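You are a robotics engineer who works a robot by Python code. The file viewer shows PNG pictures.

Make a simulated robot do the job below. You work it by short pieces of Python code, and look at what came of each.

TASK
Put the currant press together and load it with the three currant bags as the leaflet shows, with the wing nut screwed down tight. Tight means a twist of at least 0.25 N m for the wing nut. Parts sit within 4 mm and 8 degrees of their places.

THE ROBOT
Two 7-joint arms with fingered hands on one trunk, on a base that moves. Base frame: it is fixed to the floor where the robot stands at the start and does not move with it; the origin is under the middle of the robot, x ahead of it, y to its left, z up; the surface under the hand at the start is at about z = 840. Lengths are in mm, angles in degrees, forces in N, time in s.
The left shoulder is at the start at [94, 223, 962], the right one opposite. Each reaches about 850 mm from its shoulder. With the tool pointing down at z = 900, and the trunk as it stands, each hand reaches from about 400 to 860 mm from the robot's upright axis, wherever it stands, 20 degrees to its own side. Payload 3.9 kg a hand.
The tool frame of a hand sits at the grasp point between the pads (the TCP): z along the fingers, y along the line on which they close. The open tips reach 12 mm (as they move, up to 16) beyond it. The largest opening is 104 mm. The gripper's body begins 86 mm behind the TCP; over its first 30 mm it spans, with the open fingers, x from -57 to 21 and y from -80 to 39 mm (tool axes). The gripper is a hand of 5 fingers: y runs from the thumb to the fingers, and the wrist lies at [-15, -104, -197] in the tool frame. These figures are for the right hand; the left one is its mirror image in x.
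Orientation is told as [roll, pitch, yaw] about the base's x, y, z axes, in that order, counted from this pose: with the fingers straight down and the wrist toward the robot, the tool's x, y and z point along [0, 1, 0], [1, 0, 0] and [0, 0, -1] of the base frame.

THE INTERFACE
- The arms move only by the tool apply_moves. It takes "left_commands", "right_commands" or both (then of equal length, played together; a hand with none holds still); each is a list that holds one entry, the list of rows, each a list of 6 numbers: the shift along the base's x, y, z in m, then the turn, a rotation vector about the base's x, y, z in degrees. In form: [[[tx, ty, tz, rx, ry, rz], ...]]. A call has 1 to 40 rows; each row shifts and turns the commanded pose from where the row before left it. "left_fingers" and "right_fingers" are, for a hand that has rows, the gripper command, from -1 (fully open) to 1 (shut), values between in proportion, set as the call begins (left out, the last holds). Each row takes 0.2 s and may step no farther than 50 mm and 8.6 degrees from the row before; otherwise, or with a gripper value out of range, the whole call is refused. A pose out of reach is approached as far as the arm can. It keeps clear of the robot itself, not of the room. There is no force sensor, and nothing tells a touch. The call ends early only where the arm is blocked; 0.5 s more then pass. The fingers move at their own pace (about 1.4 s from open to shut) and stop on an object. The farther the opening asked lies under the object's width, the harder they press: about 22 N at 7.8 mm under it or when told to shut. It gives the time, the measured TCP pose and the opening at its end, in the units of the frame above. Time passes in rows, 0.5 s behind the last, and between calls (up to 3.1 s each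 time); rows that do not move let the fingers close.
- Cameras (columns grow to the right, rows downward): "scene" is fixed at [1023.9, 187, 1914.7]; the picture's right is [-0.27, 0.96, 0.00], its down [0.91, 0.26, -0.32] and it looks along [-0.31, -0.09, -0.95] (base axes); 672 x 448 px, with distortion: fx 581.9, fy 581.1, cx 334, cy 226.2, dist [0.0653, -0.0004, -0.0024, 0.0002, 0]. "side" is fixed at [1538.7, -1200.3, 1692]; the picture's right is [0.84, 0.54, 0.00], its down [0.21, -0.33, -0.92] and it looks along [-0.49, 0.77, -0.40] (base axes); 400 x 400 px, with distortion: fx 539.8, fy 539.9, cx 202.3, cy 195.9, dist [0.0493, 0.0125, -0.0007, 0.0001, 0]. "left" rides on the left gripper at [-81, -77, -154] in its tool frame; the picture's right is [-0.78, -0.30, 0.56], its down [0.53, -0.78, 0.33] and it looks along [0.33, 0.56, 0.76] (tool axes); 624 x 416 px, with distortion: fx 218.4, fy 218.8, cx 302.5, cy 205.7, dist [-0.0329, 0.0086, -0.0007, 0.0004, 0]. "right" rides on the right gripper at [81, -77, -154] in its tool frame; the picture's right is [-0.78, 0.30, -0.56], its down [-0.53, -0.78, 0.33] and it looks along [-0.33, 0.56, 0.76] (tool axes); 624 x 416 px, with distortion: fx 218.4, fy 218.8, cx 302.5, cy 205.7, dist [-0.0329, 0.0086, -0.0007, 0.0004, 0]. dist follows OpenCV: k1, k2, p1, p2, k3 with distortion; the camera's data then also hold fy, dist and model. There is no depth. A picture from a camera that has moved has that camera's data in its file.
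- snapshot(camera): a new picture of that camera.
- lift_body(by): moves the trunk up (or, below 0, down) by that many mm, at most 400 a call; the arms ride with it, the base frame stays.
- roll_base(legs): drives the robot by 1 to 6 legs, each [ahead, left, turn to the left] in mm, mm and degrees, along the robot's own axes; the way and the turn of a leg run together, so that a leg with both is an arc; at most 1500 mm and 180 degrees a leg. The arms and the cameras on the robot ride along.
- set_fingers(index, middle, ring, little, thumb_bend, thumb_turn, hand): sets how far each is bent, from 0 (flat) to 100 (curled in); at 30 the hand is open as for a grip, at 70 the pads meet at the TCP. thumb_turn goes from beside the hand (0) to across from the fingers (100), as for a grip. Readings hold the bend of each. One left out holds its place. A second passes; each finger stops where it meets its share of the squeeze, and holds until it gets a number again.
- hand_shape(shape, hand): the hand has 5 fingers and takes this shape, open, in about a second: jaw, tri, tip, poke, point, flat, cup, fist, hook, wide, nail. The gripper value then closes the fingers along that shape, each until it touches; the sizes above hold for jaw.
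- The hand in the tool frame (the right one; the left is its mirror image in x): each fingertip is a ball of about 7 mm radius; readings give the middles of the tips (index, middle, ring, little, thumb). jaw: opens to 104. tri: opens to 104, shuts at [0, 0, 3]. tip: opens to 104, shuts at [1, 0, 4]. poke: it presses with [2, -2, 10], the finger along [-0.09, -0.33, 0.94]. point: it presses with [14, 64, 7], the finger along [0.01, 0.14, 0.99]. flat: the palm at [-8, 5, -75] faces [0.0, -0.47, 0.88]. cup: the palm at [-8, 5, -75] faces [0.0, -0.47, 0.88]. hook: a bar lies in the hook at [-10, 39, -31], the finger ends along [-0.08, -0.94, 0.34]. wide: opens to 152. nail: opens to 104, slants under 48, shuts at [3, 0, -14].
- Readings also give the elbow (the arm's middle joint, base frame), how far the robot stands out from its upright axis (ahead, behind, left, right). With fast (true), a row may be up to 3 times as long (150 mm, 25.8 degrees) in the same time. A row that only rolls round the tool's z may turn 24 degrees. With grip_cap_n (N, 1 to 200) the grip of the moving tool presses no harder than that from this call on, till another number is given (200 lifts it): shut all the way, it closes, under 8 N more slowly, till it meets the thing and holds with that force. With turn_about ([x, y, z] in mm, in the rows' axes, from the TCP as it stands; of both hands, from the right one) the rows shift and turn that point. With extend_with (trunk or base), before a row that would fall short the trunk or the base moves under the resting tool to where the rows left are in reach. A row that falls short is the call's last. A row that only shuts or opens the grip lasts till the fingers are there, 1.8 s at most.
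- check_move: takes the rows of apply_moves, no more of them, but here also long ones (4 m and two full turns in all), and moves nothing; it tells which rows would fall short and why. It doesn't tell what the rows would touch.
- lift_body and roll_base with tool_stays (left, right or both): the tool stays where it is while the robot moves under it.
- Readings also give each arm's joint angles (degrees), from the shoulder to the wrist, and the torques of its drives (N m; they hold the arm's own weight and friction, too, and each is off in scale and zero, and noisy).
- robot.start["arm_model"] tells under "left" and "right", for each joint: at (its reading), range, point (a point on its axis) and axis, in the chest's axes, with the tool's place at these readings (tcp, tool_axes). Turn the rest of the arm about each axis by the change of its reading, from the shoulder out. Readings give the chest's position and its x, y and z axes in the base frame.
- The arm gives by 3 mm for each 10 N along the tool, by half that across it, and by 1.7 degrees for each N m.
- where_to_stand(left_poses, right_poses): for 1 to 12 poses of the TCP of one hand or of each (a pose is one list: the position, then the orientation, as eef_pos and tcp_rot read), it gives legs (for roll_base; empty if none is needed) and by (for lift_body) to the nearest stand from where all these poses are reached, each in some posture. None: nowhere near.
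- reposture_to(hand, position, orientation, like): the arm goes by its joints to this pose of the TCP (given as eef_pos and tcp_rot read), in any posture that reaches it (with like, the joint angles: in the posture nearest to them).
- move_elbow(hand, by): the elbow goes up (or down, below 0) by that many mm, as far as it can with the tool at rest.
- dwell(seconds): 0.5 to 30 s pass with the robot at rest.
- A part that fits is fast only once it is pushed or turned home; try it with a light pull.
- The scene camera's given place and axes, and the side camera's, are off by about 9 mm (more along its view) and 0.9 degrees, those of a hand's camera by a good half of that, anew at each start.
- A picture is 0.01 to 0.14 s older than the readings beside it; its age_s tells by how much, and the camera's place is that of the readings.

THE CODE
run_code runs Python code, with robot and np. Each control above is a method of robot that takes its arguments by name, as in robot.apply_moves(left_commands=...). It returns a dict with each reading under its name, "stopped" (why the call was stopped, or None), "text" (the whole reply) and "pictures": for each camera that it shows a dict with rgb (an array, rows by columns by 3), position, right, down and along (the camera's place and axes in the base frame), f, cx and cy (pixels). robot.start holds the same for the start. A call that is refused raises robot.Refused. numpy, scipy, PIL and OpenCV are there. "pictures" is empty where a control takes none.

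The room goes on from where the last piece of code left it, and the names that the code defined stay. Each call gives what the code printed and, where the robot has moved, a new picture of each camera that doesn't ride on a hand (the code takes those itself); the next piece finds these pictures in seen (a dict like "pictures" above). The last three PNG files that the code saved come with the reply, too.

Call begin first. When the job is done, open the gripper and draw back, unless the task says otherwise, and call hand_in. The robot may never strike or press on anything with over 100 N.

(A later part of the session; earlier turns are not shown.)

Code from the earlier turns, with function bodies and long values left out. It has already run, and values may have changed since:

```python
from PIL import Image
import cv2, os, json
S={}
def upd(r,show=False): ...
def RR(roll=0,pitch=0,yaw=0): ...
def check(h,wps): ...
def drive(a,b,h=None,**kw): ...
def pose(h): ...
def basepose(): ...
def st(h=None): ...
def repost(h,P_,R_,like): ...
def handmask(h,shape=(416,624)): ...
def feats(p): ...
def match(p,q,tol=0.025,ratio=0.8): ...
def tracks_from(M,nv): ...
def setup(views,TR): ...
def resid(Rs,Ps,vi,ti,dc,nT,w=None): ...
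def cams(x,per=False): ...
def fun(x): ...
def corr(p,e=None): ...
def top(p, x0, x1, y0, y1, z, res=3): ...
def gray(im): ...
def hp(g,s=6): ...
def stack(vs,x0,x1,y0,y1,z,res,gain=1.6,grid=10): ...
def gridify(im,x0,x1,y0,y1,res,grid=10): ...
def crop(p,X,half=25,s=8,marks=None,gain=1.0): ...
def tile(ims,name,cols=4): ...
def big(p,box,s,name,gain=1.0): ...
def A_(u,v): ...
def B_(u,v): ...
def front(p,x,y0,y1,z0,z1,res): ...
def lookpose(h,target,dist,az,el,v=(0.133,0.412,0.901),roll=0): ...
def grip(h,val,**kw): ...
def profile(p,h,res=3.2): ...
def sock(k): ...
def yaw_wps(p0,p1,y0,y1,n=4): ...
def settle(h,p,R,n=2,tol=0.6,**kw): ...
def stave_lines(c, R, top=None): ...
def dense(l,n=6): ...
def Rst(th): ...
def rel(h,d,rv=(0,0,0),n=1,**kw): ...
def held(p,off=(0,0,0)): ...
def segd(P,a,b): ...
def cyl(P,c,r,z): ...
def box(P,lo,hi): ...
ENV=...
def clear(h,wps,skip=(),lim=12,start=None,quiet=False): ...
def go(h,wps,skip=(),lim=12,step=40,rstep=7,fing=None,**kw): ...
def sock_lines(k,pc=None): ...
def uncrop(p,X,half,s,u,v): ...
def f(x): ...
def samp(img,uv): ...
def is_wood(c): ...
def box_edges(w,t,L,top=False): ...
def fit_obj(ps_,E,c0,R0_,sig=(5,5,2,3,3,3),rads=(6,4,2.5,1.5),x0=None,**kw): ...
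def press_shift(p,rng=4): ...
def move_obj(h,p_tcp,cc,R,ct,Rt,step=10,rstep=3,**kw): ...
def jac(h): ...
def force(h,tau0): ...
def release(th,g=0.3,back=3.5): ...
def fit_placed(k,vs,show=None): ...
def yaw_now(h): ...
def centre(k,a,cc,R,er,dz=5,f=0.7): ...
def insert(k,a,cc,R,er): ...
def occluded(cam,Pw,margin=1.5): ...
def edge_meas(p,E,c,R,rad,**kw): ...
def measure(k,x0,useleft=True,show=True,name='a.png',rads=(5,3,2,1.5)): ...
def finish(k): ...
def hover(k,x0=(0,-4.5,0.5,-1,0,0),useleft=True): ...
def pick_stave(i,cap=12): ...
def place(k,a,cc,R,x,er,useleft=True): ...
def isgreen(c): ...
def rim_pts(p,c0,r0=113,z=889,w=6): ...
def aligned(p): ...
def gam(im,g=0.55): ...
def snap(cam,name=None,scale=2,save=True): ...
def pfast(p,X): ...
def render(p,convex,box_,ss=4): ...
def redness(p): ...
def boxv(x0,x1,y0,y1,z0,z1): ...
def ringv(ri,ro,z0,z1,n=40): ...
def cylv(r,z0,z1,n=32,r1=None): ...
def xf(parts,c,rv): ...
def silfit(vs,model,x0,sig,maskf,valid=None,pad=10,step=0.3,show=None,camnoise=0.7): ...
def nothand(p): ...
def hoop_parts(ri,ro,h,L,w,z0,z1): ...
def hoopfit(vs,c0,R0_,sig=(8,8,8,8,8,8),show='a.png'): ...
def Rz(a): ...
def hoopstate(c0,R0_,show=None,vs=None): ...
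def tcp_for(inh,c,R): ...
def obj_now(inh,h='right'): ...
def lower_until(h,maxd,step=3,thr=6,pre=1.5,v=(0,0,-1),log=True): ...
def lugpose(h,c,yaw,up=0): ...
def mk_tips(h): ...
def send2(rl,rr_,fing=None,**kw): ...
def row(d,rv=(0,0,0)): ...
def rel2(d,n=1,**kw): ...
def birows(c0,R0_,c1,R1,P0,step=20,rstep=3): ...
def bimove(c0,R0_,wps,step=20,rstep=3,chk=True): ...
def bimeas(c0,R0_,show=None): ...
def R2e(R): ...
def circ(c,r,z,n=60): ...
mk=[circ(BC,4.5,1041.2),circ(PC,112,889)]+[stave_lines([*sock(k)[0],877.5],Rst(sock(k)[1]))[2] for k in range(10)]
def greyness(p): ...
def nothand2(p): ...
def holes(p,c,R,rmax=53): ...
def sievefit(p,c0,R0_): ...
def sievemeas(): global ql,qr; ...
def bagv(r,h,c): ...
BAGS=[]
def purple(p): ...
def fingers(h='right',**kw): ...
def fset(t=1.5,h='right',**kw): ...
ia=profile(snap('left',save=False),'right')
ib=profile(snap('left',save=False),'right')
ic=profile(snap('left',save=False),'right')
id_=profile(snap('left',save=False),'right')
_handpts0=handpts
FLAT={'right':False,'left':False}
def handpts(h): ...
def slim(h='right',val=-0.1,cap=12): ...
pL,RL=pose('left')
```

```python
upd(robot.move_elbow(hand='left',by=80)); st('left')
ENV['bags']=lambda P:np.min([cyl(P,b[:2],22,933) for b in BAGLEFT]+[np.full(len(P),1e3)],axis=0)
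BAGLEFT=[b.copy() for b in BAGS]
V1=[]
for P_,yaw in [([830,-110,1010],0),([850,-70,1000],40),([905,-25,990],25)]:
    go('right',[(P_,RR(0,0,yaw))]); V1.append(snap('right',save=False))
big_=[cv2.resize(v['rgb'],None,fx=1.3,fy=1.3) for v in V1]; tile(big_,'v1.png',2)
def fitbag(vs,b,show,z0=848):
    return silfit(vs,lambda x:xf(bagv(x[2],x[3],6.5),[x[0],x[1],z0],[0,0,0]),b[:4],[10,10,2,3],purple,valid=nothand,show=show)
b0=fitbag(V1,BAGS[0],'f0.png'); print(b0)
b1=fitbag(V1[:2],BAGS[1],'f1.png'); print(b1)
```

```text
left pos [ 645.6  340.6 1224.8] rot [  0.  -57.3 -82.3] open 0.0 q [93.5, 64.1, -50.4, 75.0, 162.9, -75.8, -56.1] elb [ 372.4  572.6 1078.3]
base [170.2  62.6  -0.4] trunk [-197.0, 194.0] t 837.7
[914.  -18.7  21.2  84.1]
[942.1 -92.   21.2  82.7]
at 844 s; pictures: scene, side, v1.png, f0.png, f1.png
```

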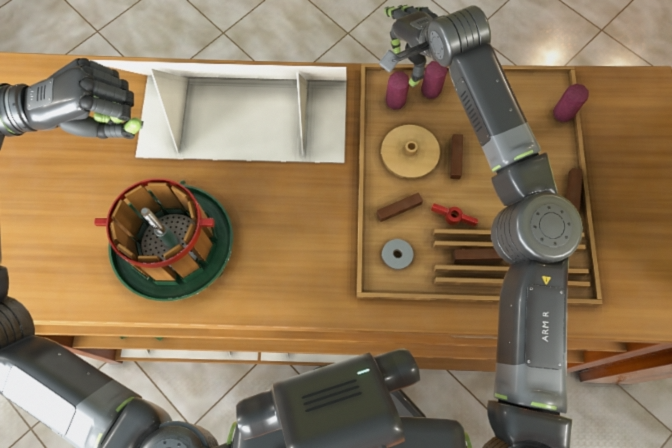

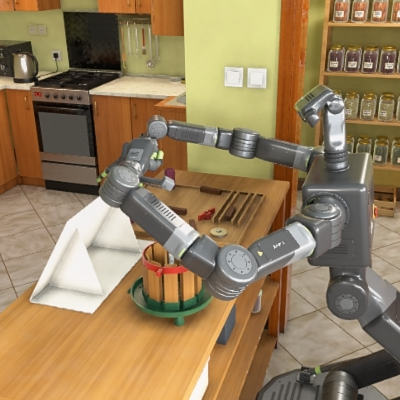

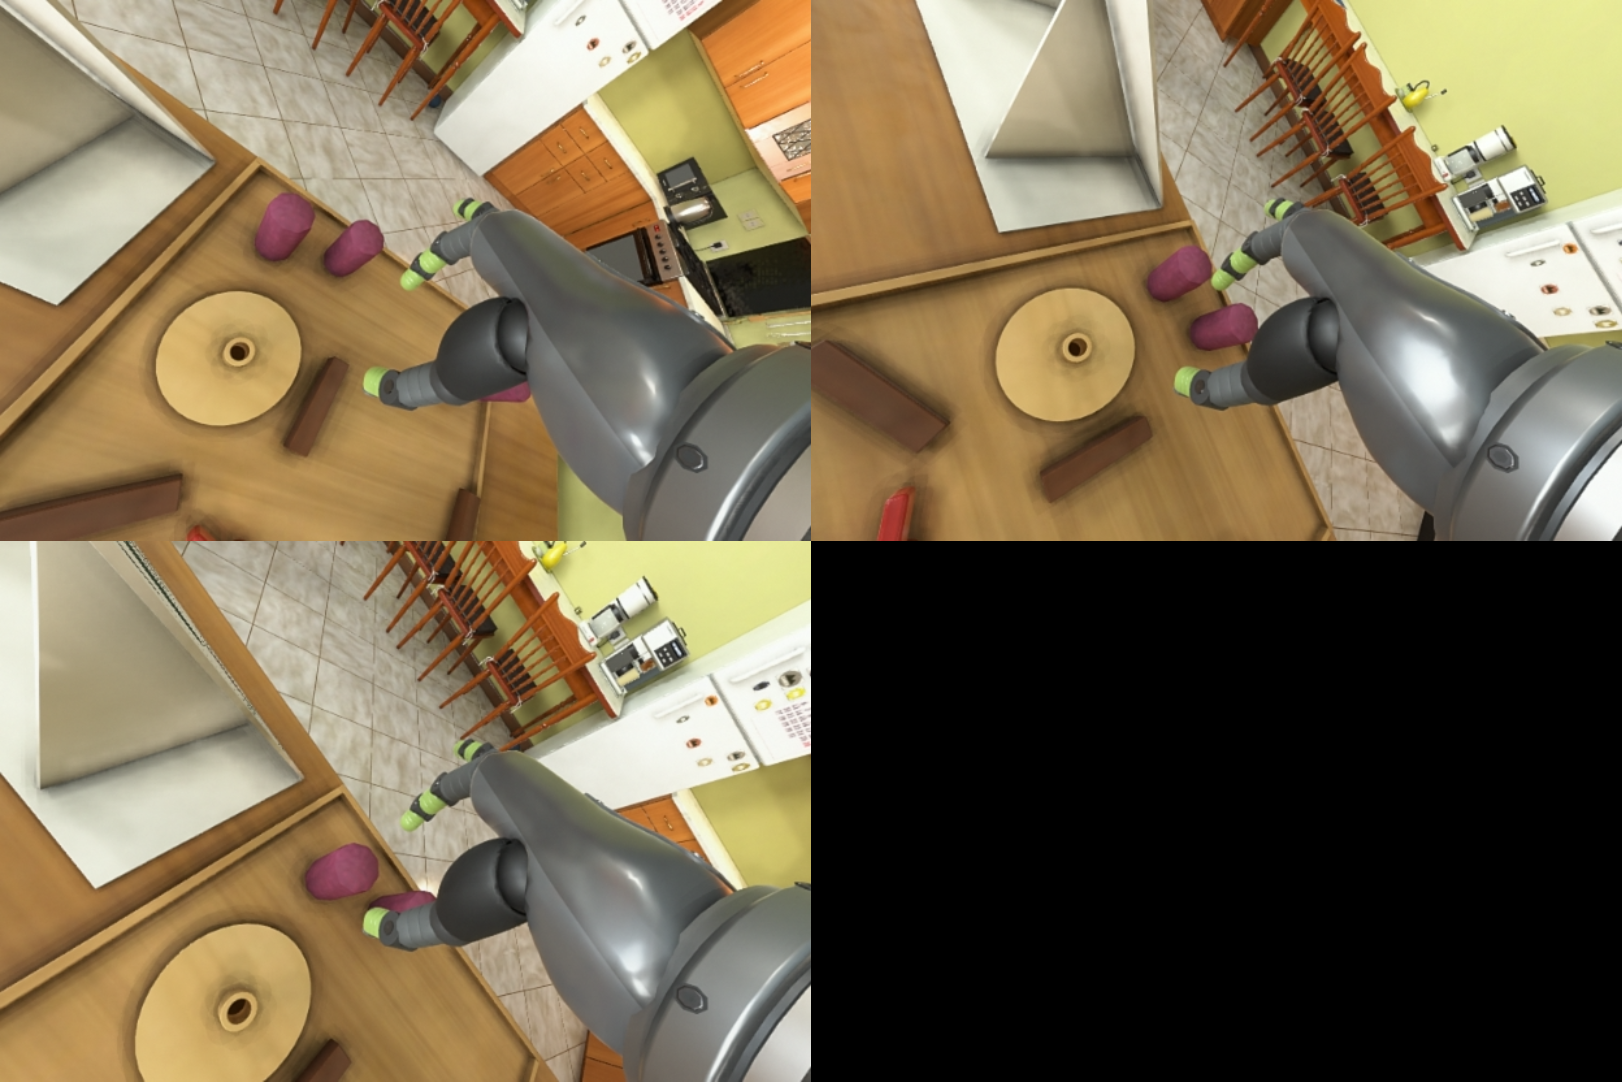

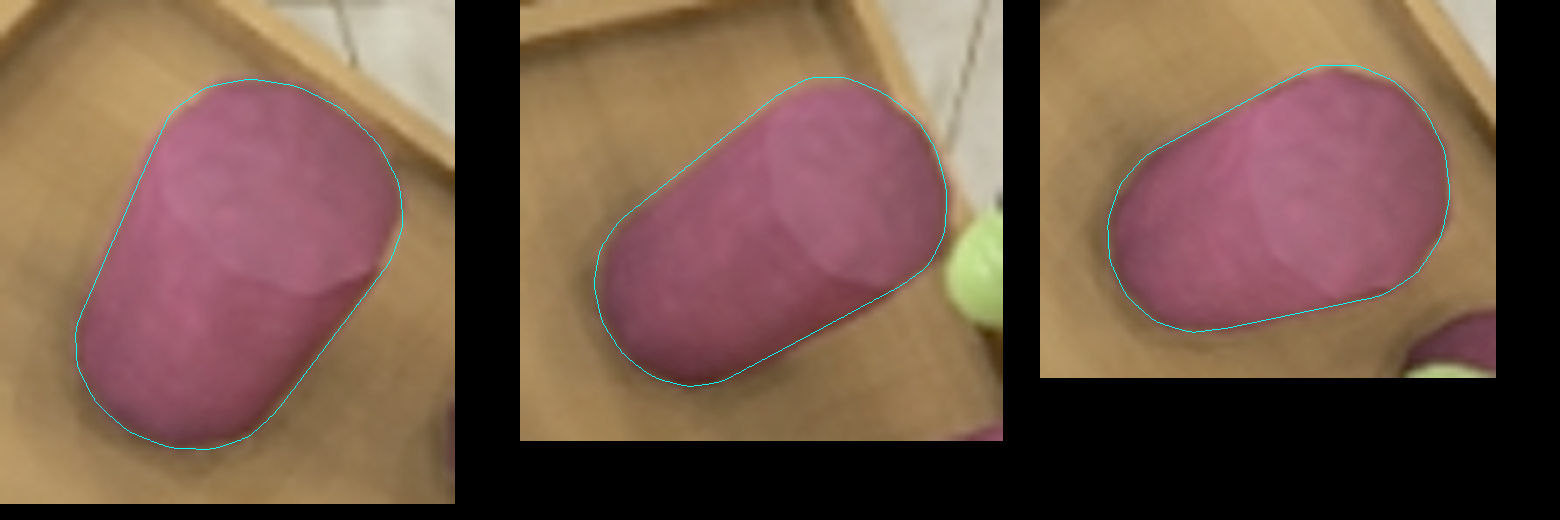

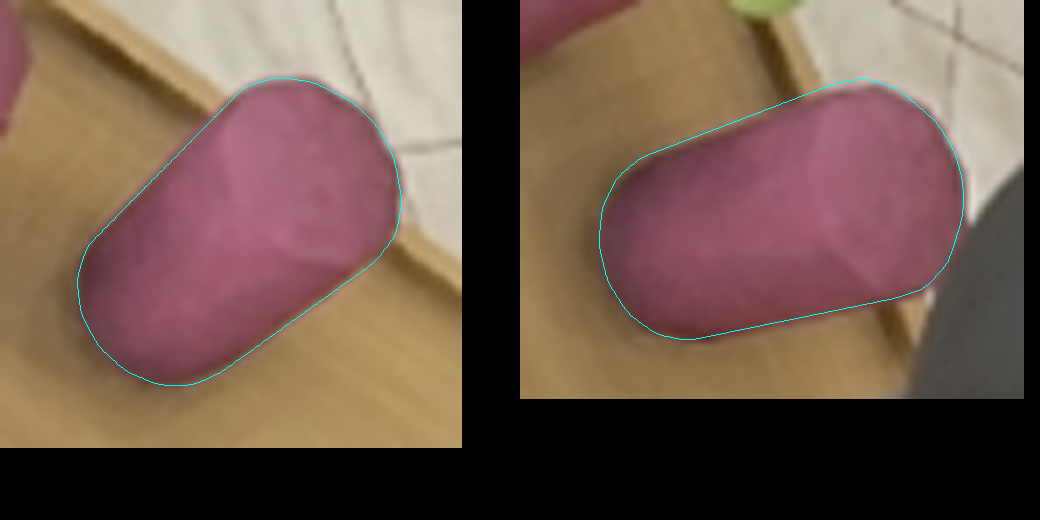

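```python
BAGS[0][:2]=[914.1,-18.4]; BAGS[1][:2]=[942,-91.8]
BAGLEFT=[BAGS[1],BAGS[2]]
R=RR(0,0,25); T=np.r_[BAGS[0][:2],922]-R@[3,0,0]
go('right',[(T+[0,0,35],R)]); e=T+[0,0,35]-pose('right')[0]; print(e)
go('right',[(T,R,12)],skip=('tray',),lim=5); print(pose('right')[0]-T)
pa=snap('right',save=False)
print('bag in tool',R.T@(np.r_[BAGS[0][:2],932]-pose('right')[0]))
grip_=robot.apply_moves
fset(2.0,index=62,thumb_bend=62)
pb=snap('right',save=False)
tile([crop(p,T+[0,0,-20],70,5) for p in (pa,pb)],'g.png',2)
```

```text
[ 0.3 -0.5  1.4]
[1.  1.1 0.9]
bag in tool [ 2.4 -1.4 -9.1]
{'index': 62, 'thumb_bend': 62} [62.0, 0.0, 0.0, 5.0, 33.0, 100.0] [6.0, 16.7, 4.3] [-0.7, -42.2, 5.1] 44.6
at 850 s; pictures: scene, side, g.png
```

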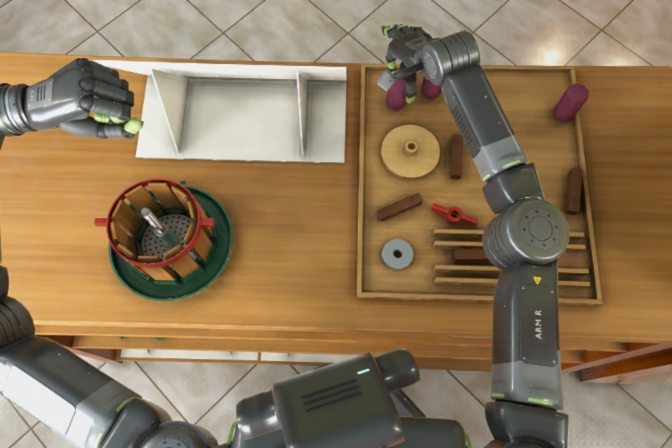

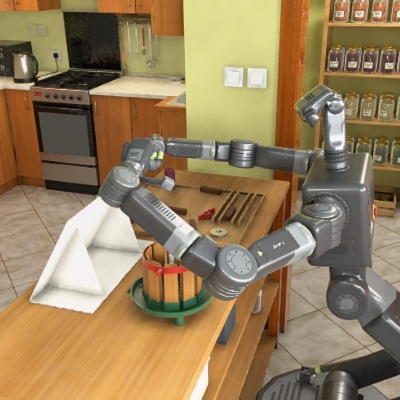

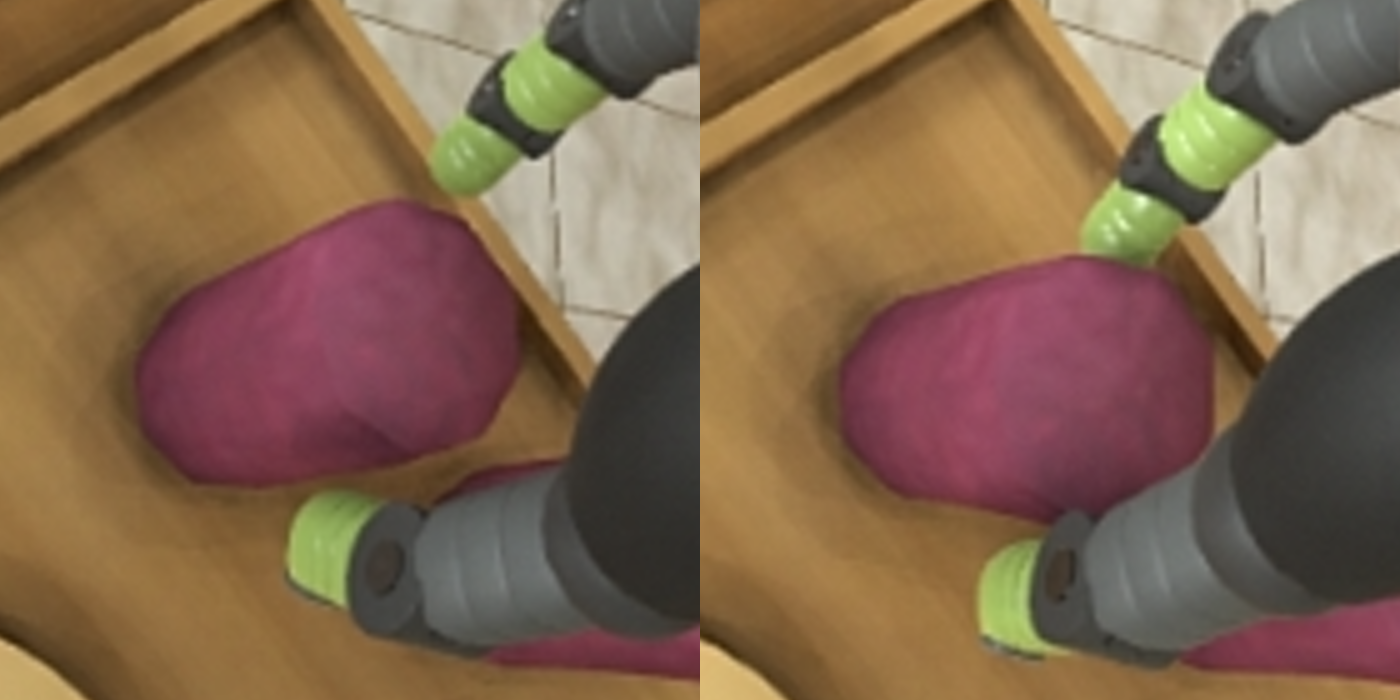

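```python
fset(1.5,index=53)
pa=snap('right',save=False)
fset(1.5,thumb_bend=66)
fset(1.5,thumb_bend=69)
pb=snap('right',save=False)
Rn=pose('right')[1]
mk=[circ(np.r_[BAGS[0][:2],926],21),circ(np.r_[BAGS[0][:2],852],20)]
tile([crop(p,T+[0,0,-20],70,5,marks=mk) for p in (pa,pb)],'g.png',2)
```

```text
{'index': 53} [53.0, 0.0, 0.0, 5.0, 33.0, 100.0] [6.3, 29.0, 3.9] [-0.7, -42.2, 5.1] 56.5
{'thumb_bend': 66} [53.0, 0.0, 0.0, 5.0, 33.0, 100.0] [6.3, 29.0, 3.9] [-1.0, -34.4, 5.9] 49.0
{'thumb_bend': 69} [53.0, 0.0, 0.0, 5.0, 33.0, 100.0] [6.3, 29.0, 3.9] [-0.1, -29.8, 6.8] 43.2
Traceback (most recent call last):
  File "code96", line 7, in <module>
    mk=[circ(np.r_[BAGS[0][:2],926],21),circ(np.r_[BAGS[0][:2],852],20)]
        ~~~~^^^^^^^^^^^^^^^^^^^^^^^^^^^
TypeError: circ() missing 1 required positional argument: 'z'
at 858 s; pictures: scene, side
```

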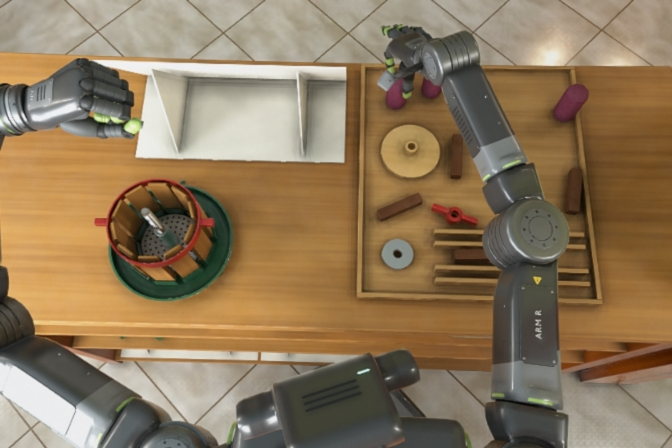

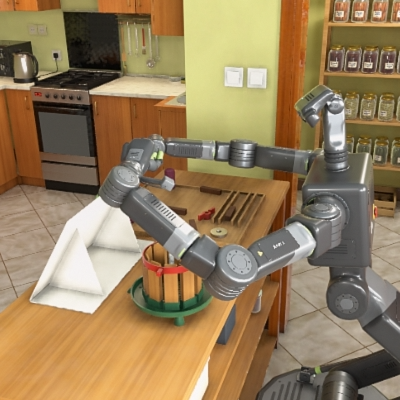

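```python
mk=[circ(BAGS[0][:2],21,926),circ(BAGS[0][:2],20,852)]
fset(1.5,index=56,thumb_bend=72)
pc=snap('right',save=False)
tile([crop(p,T+[0,0,-20],70,4,marks=mk) for p in (pa,pb,pc)],'g.png',3)
```

```text
{'index': 56, 'thumb_bend': 72} [56.0, 0.0, 0.0, 5.0, 33.0, 100.0] [6.0, 26.5, 4.1] [-3.1, -32.3, 5.8] 43.2
at 861 s; pictures: scene, side, g.png
```

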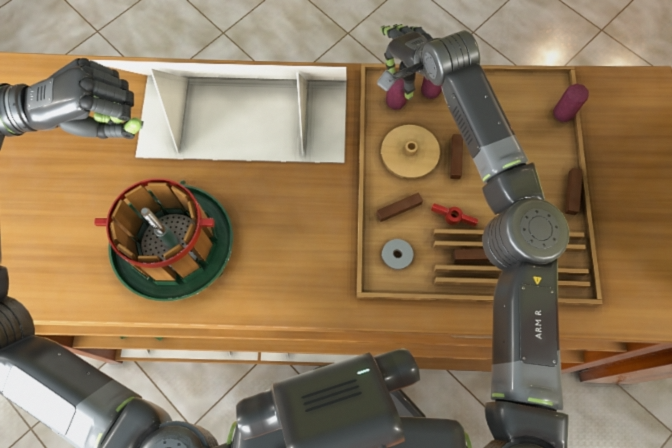

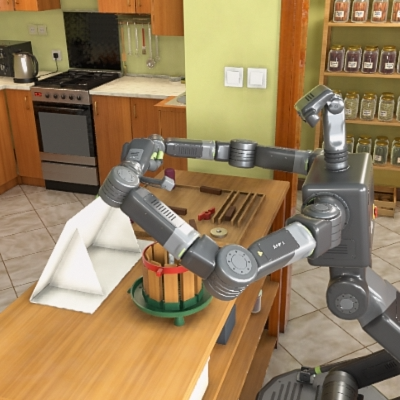

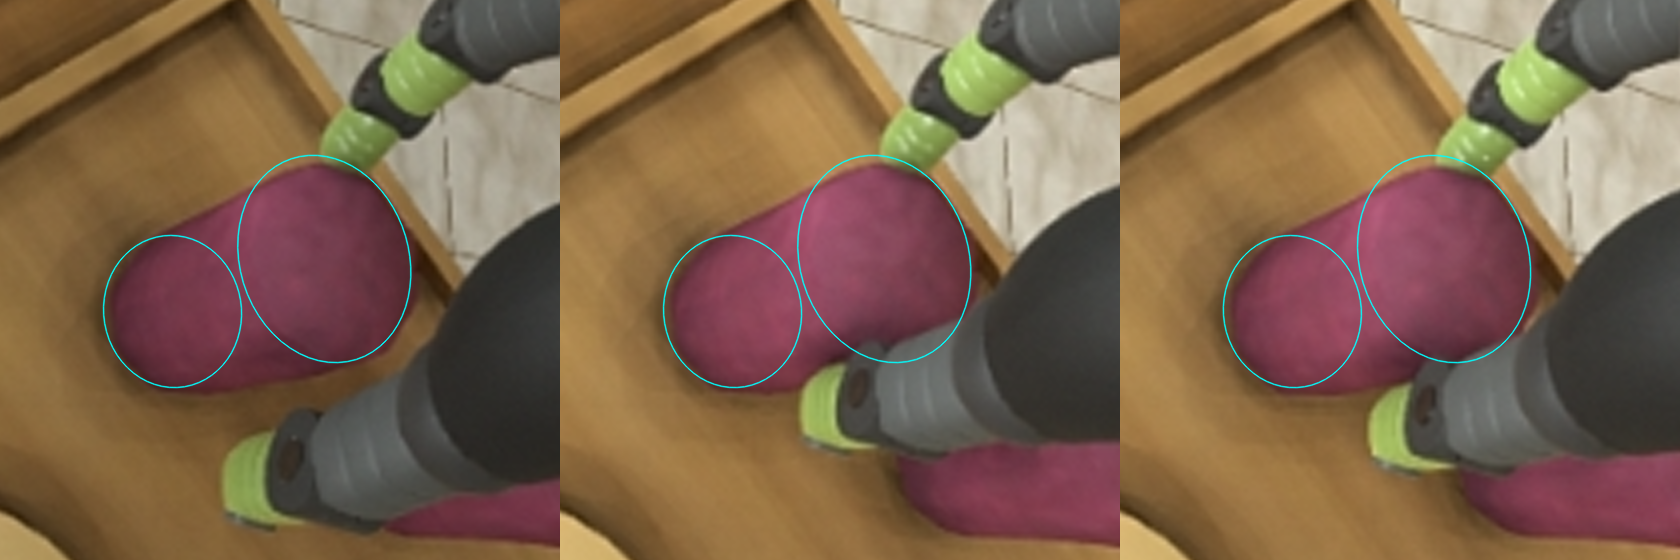

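```python
fset(1.5,index=58)
pa=snap('right',save=False)
rel('right',[0,0,10],n=3)
pb=snap('right',save=False)
print(S['right_fingertips'],S['right_opening'])
def tcrop(p,Xt=(0,0,20),half=70,s=5,marks=None):
    P_,R_=p['tcp']; return crop(p,P_+R_@np.array(Xt,float),half,s,marks=marks)
tile([tcrop(p) for p in (pa,pb)],'g.png',2)
```

```text
{'index': 58} [56.0, 0.0, 0.0, 5.0, 33.0, 100.0] [6.2, 25.4, 3.4] [-3.1, -32.3, 5.8] 43.6
[[6.7, 23.7, 4.7], [-12.5, 106.8, -20.1], [-33.3, 97.3, -24.1], [-53.5, 74.5, -33.8], [-3.1, -32.3, 5.8]] 41.9
at 865 s; pictures: scene, side, g.png
```

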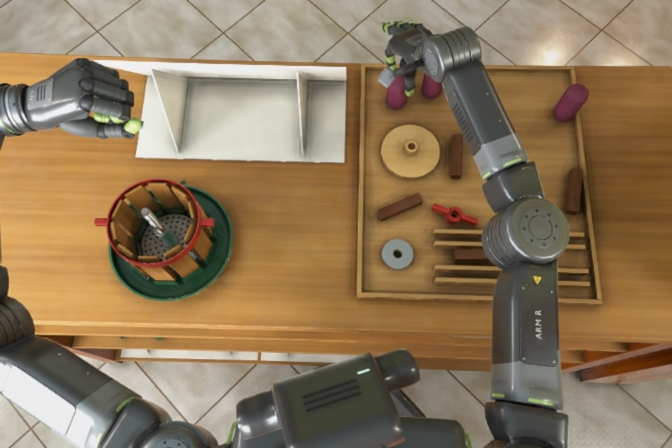

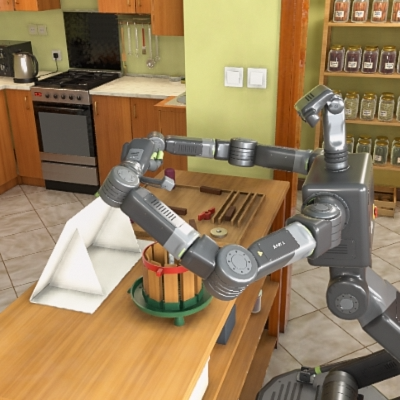

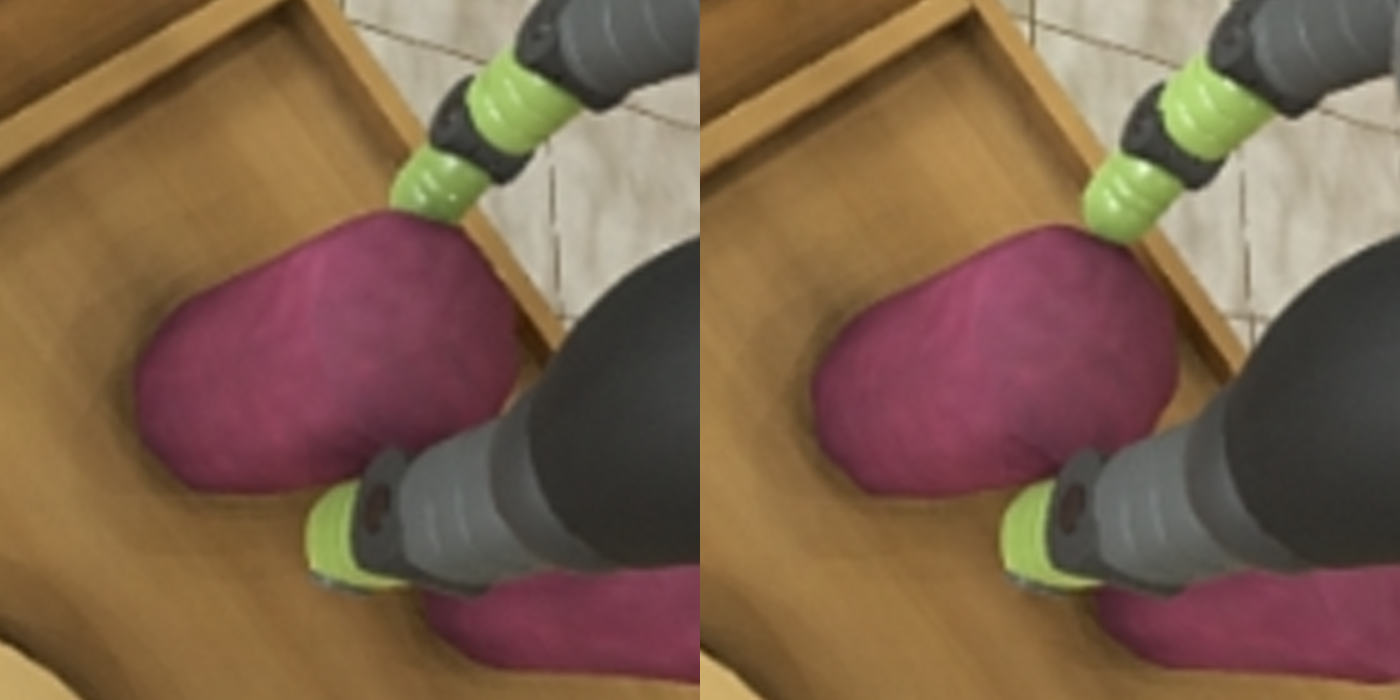

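```python
fset(1.0,index=48)
P_,R=pose('right'); rel('right',R@[0,-3,0]); rel('right',[0,0,50],n=3)
upd(robot.hand_shape(shape='tip',hand='right')); upd(robot.dwell(seconds=4.0)); print(S['right_bend'],S['right_fingertips'])
grip('right',-0.25,grip_cap_n=12); upd(robot.dwell(seconds=0.5)); print(S['right_bend'],S['right_fingertips'],S['right_opening']); FLAT['right']=False
V2=[snap('right',save=False)]
go('right',[([870,-50,985],RR(0,0,35))]); V2.append(snap('right',save=False))
go('right',[([860,-70,985],RR(0,0,10))]); V2.append(snap('right',save=False))
b0=fitbag(V2,BAGS[0],'f0.png'); print(b0)
```

```text
{'index': 48} [48.0, 0.0, 0.0, 5.0, 33.0, 100.0] [6.7, 35.4, 4.2] [-3.1, -32.3, 5.8] 52.9
[30.0, 93.0, 95.0, 96.0, 30.0, 97.0] [[-0.5, 59.2, 2.1], [-8.8, -4.1, -46.7], [-25.5, -7.2, -54.8], [-35.3, -8.2, -62.2], [0.0, -59.1, 1.9]]
[45.0, 93.0, 95.0, 96.0, 44.0, 100.0] [[0.0, 39.1, 4.2], [-8.8, -4.1, -46.7], [-25.5, -7.2, -54.8], [-35.9, -7.9, -61.3], [-0.3, -39.9, 2.6]] 65.7
[913.9 -19.5  20.9  85.5]
at 877 s; pictures: scene, side, f0.png
```

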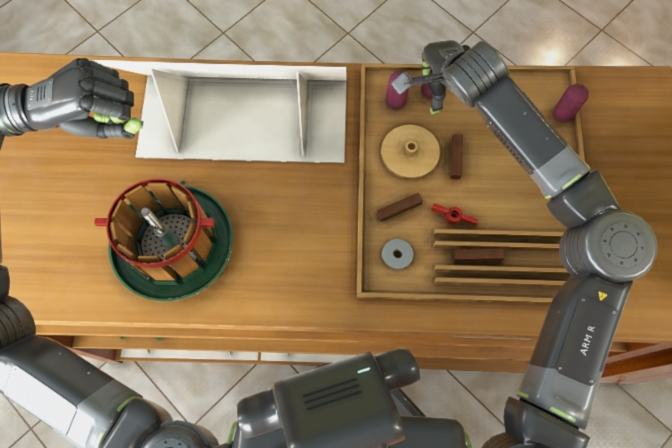

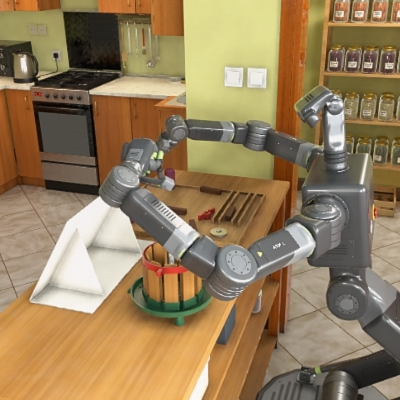

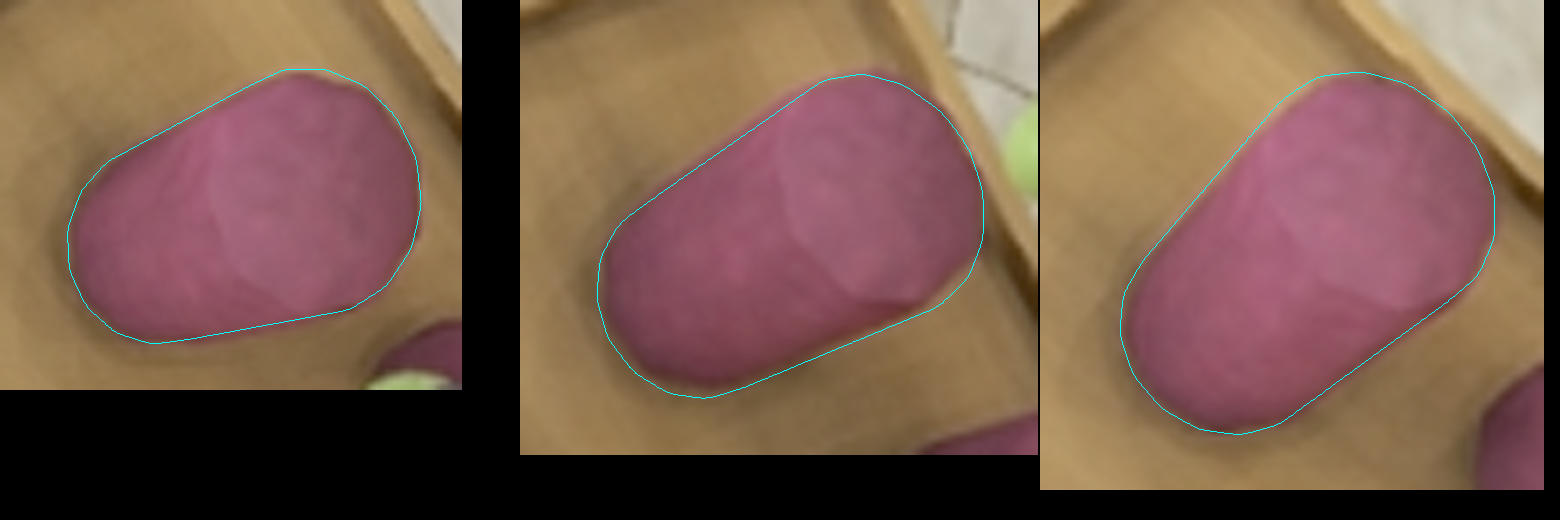

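```python
BAGS[0][:2]=[914.0,-18.8]
R=RR(0,0,25); T=np.r_[BAGS[0][:2],920]
go('right',[(T+[0,0,60],R),(T+[0,0,35],R)]); print(T+[0,0,35]-pose('right')[0])
go('right',[(T,R,12)],skip=('tray',),lim=5); print(pose('right')[0]-T)
pa=snap('right',save=False)
grip('right',1,grip_cap_n=10); upd(robot.dwell(seconds=1.0)); print(S['right_bend'],S['right_fingertips'],S['right_opening'])
pb=snap('right',save=False)
tile([tcrop(p) for p in (pa,pb)],'g.png',2)
```

```text
[ 0.8  0.9 -1. ]
[1.1 0.3 0.4]
[58.0, 100.0, 100.0, 100.0, 55.0, 100.0] [[0.0, 23.8, 3.5], [-9.3, -2.9, -59.1], [-25.0, -4.9, -65.7], [-36.9, -5.1, -70.5], [-0.2, -28.1, 3.8]] 36.5
at 883 s; pictures: scene, side, g.png
```

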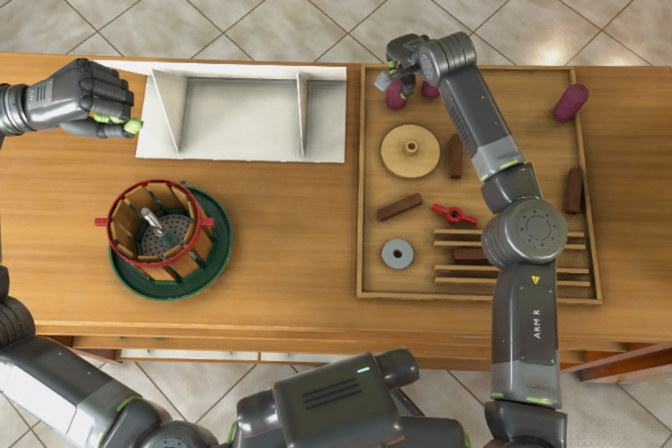

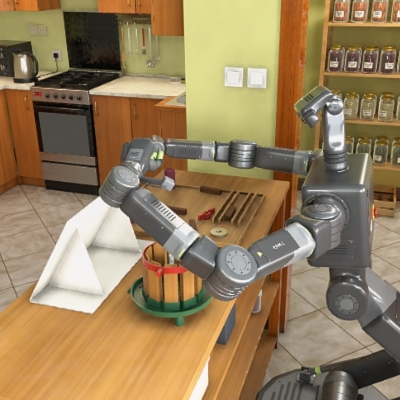

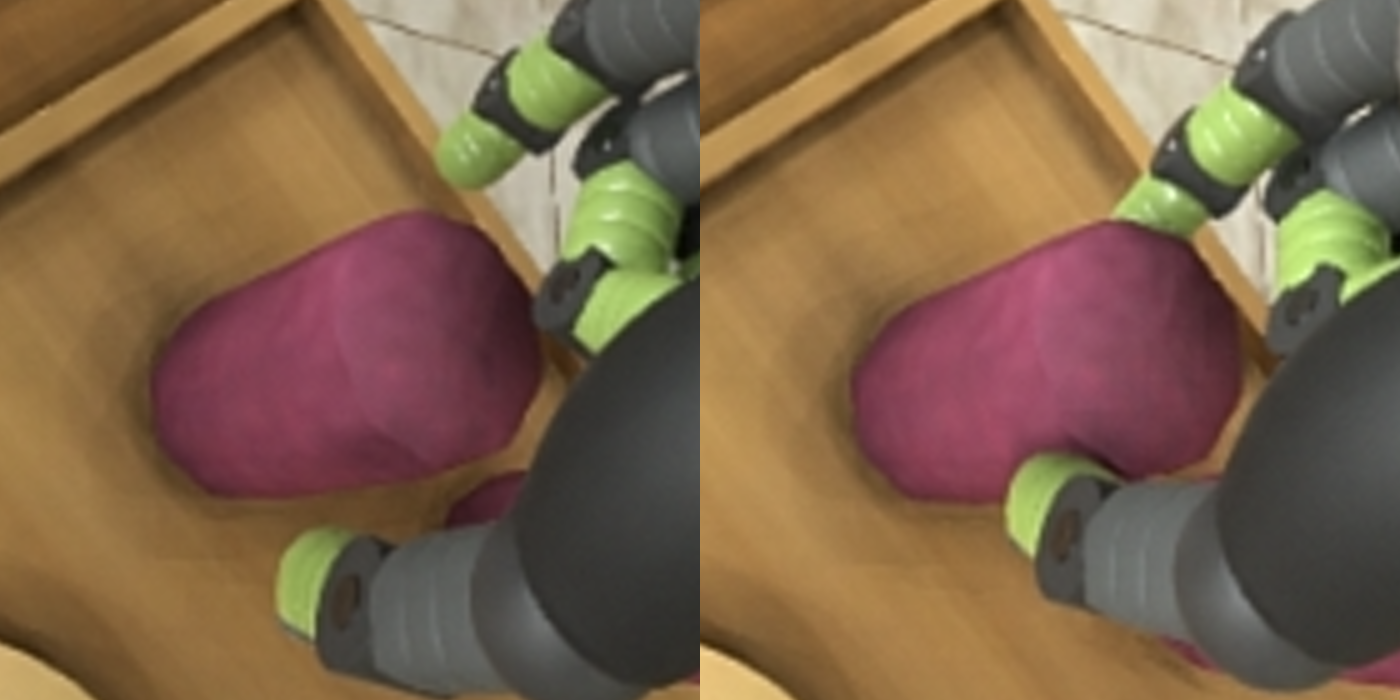

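```python
def flatten2(h='right'):
    upd(robot.set_fingers(hand=h,ring=0,little=0))
    for i in range(6):
        upd(robot.dwell(seconds=2.0))
        if max(S[h+'_bend'][2:4])<7: break
    print(S[h+'_bend'],S[h+'_fingertips'],S[h+'_opening'])
flatten2(); FLAT['right']=True
pa=snap('right',save=False)
rel('right',[0,0,10],n=3); upd(robot.dwell(seconds=1.0))
pb=snap('right',save=False); print(S['right_fingertips'],S['right_opening'])
tile([tcrop(p) for p in (pa,pb)],'g.png',2)
```

```text
[58.0, 100.0, 92.0, 94.0, 55.0, 100.0] [[0.0, 23.8, 3.5], [-9.3, -2.9, -59.1], [-27.4, -4.7, -52.0], [-34.7, -7.9, -59.0], [-0.2, -28.1, 3.8]] 35.8
[[0.0, 23.8, 3.5], [-9.3, -2.9, -59.1], [-27.4, -4.7, -52.0], [-34.7, -7.9, -59.0], [-0.2, -28.1, 3.8]] 35.8
at 898 s; pictures: scene, side, g.png
```

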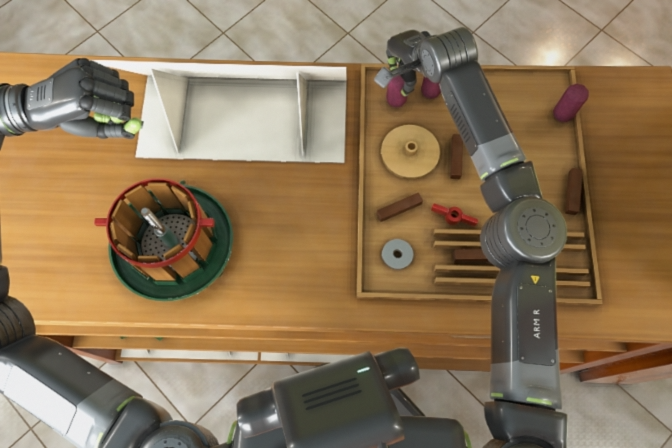

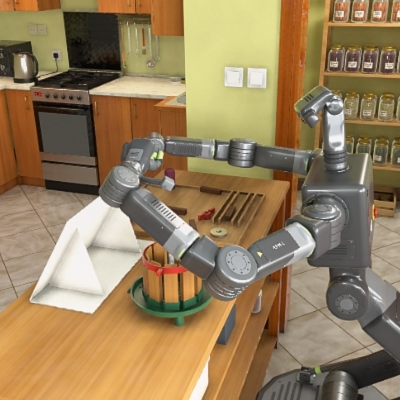

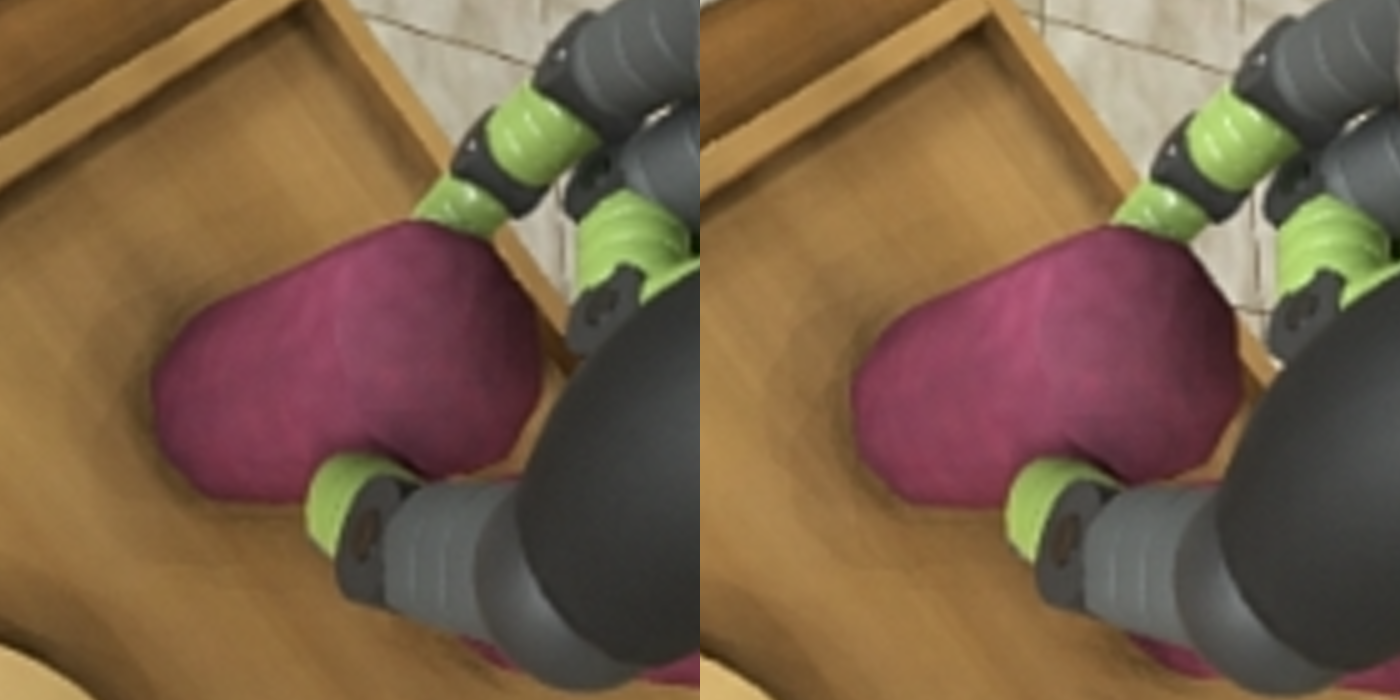

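```python
rel('right',[0,0,-8],n=3)
fset(2.0,ring=0,little=0); print(S['right_fingertips'])
fset(2.0,ring=60,little=60); print(S['right_fingertips'])
pa=snap('right',save=False)
tile([tcrop(pa,(-10,0,-10),90,6)],'g.png',1)
```

```text
{'ring': 0, 'little': 0} [58.0, 100.0, 84.0, 85.0, 55.0, 100.0] [0.0, 23.8, 3.5] [-0.2, -28.1, 3.8] 35.8
[[0.0, 23.8, 3.5], [-9.3, -2.9, -59.1], [-26.2, -0.2, -39.2], [-39.4, -3.1, -46.1], [-0.2, -28.1, 3.8]]
{'ring': 60, 'little': 60} [58.0, 100.0, 80.0, 81.0, 55.0, 100.0] [0.0, 23.8, 3.5] [-0.2, -28.1, 3.8] 35.8
[[0.0, 23.8, 3.5], [-9.3, -2.9, -59.1], [-27.3, 2.9, -31.2], [-38.9, 0.5, -38.8], [-0.2, -28.1, 3.8]]
at 905 s; pictures: scene, side, g.png
```

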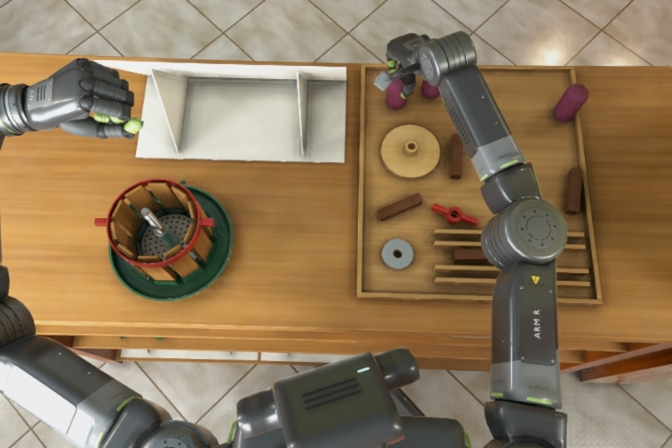

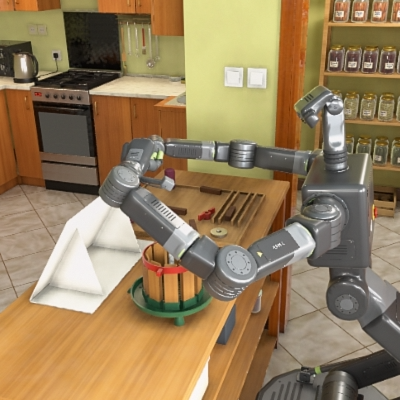

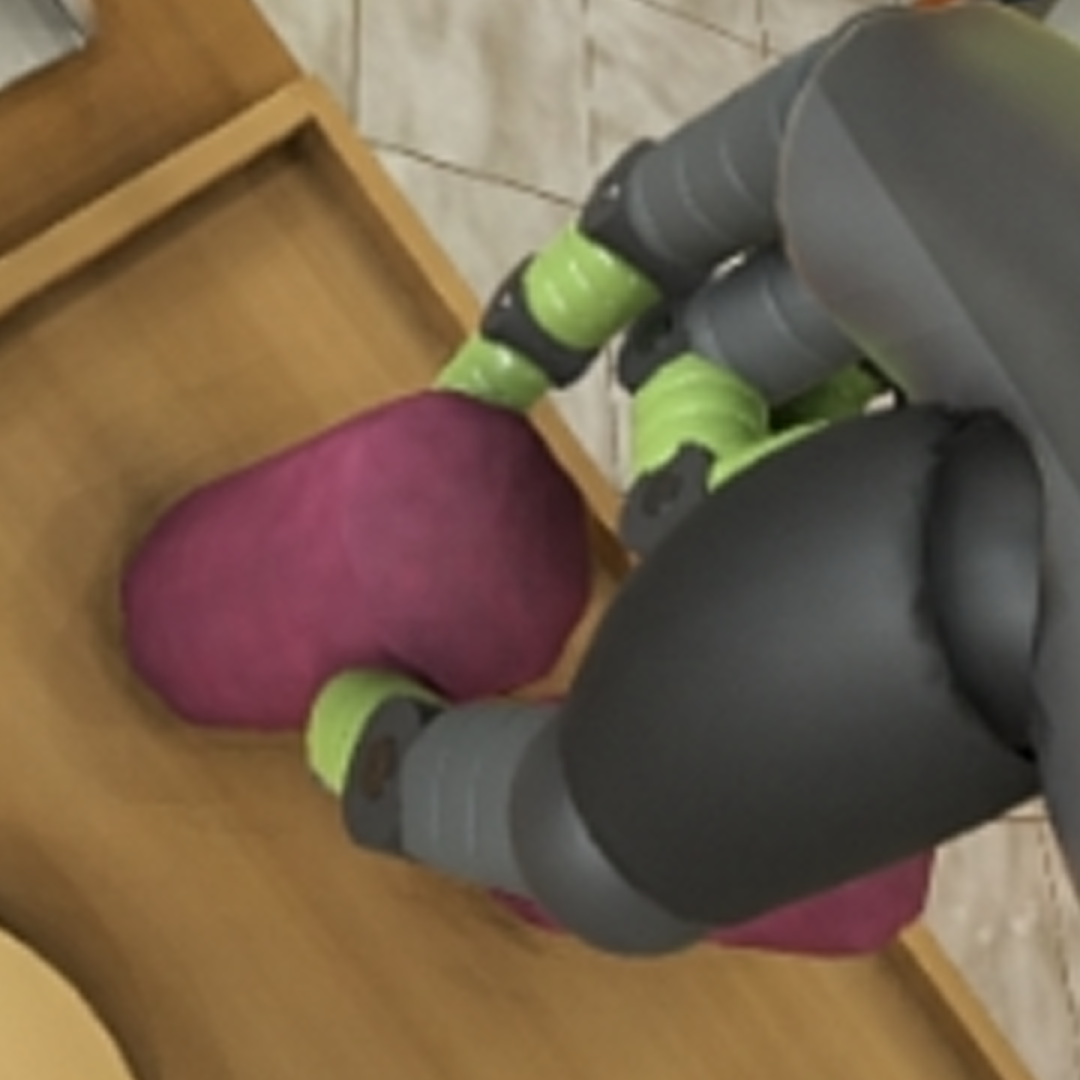

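```python
def flatten2(h='right',goal=8):
    for i in range(16):
        upd(robot.set_fingers(hand=h,ring=0,little=0))
        print(S[h+'_bend'],S[h+'_fingertips'][2],S[h+'_opening'])
        if max(S[h+'_bend'][2:4])<goal: break
    upd(robot.dwell(seconds=1.0)); print(S[h+'_bend'],S[h+'_fingertips'],S[h+'_opening'])
flatten2()
pa=snap('right',save=False)
rel('right',[0,0,12],n=3); upd(robot.dwell(seconds=1.0))
pb=snap('right',save=False); print(S['right_fingertips'],S['right_opening'])
tile([tcrop(p,(0,10,0),90,4) for p in (pa,pb)],'g.png',2)
```

```text
[58.0, 100.0, 73.0, 75.0, 55.0, 100.0] [-27.5, 13.9, -21.1] 35.8
[58.0, 100.0, 58.0, 68.0, 55.0, 100.0] [-28.2, 30.3, -11.5] 35.9
[58.0, 100.0, 41.0, 54.0, 55.0, 100.0] [-29.4, 48.3, -9.1] 35.9
[58.0, 100.0, 28.0, 44.0, 55.0, 100.0] [-30.6, 64.7, -11.0] 35.9
[58.0, 100.0, 21.0, 29.0, 54.0, 100.0] [-29.4, 72.9, -12.2] 36.0
[58.0, 100.0, 18.0, 15.0, 54.0, 100.0] [-30.7, 76.3, -13.2] 36.0
[58.0, 100.0, 15.0, 13.0, 54.0, 100.0] [-31.4, 81.5, -13.8] 36.0
[58.0, 100.0, 10.0, 7.0, 54.0, 100.0] [-32.1, 87.4, -15.6] 36.0
[58.0, 100.0, 6.0, 0.0, 54.0, 100.0] [-32.0, 91.1, -19.1] 36.0
[58.0, 100.0, 6.0, 0.0, 54.0, 100.0] [[0.6, 21.8, 4.7], [-9.3, -2.9, -59.1], [-32.0, 91.1, -19.1], [-53.0, 75.7, -35.6], [-0.2, -28.1, 3.8]] 36.0
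[[0.6, 21.8, 4.7], [-9.3, -2.9, -59.1], [-32.0, 91.1, -19.1], [-53.0, 75.7, -35.6], [-0.2, -28.1, 3.8]] 36.0
at 918 s; pictures: scene, side, g.png
```

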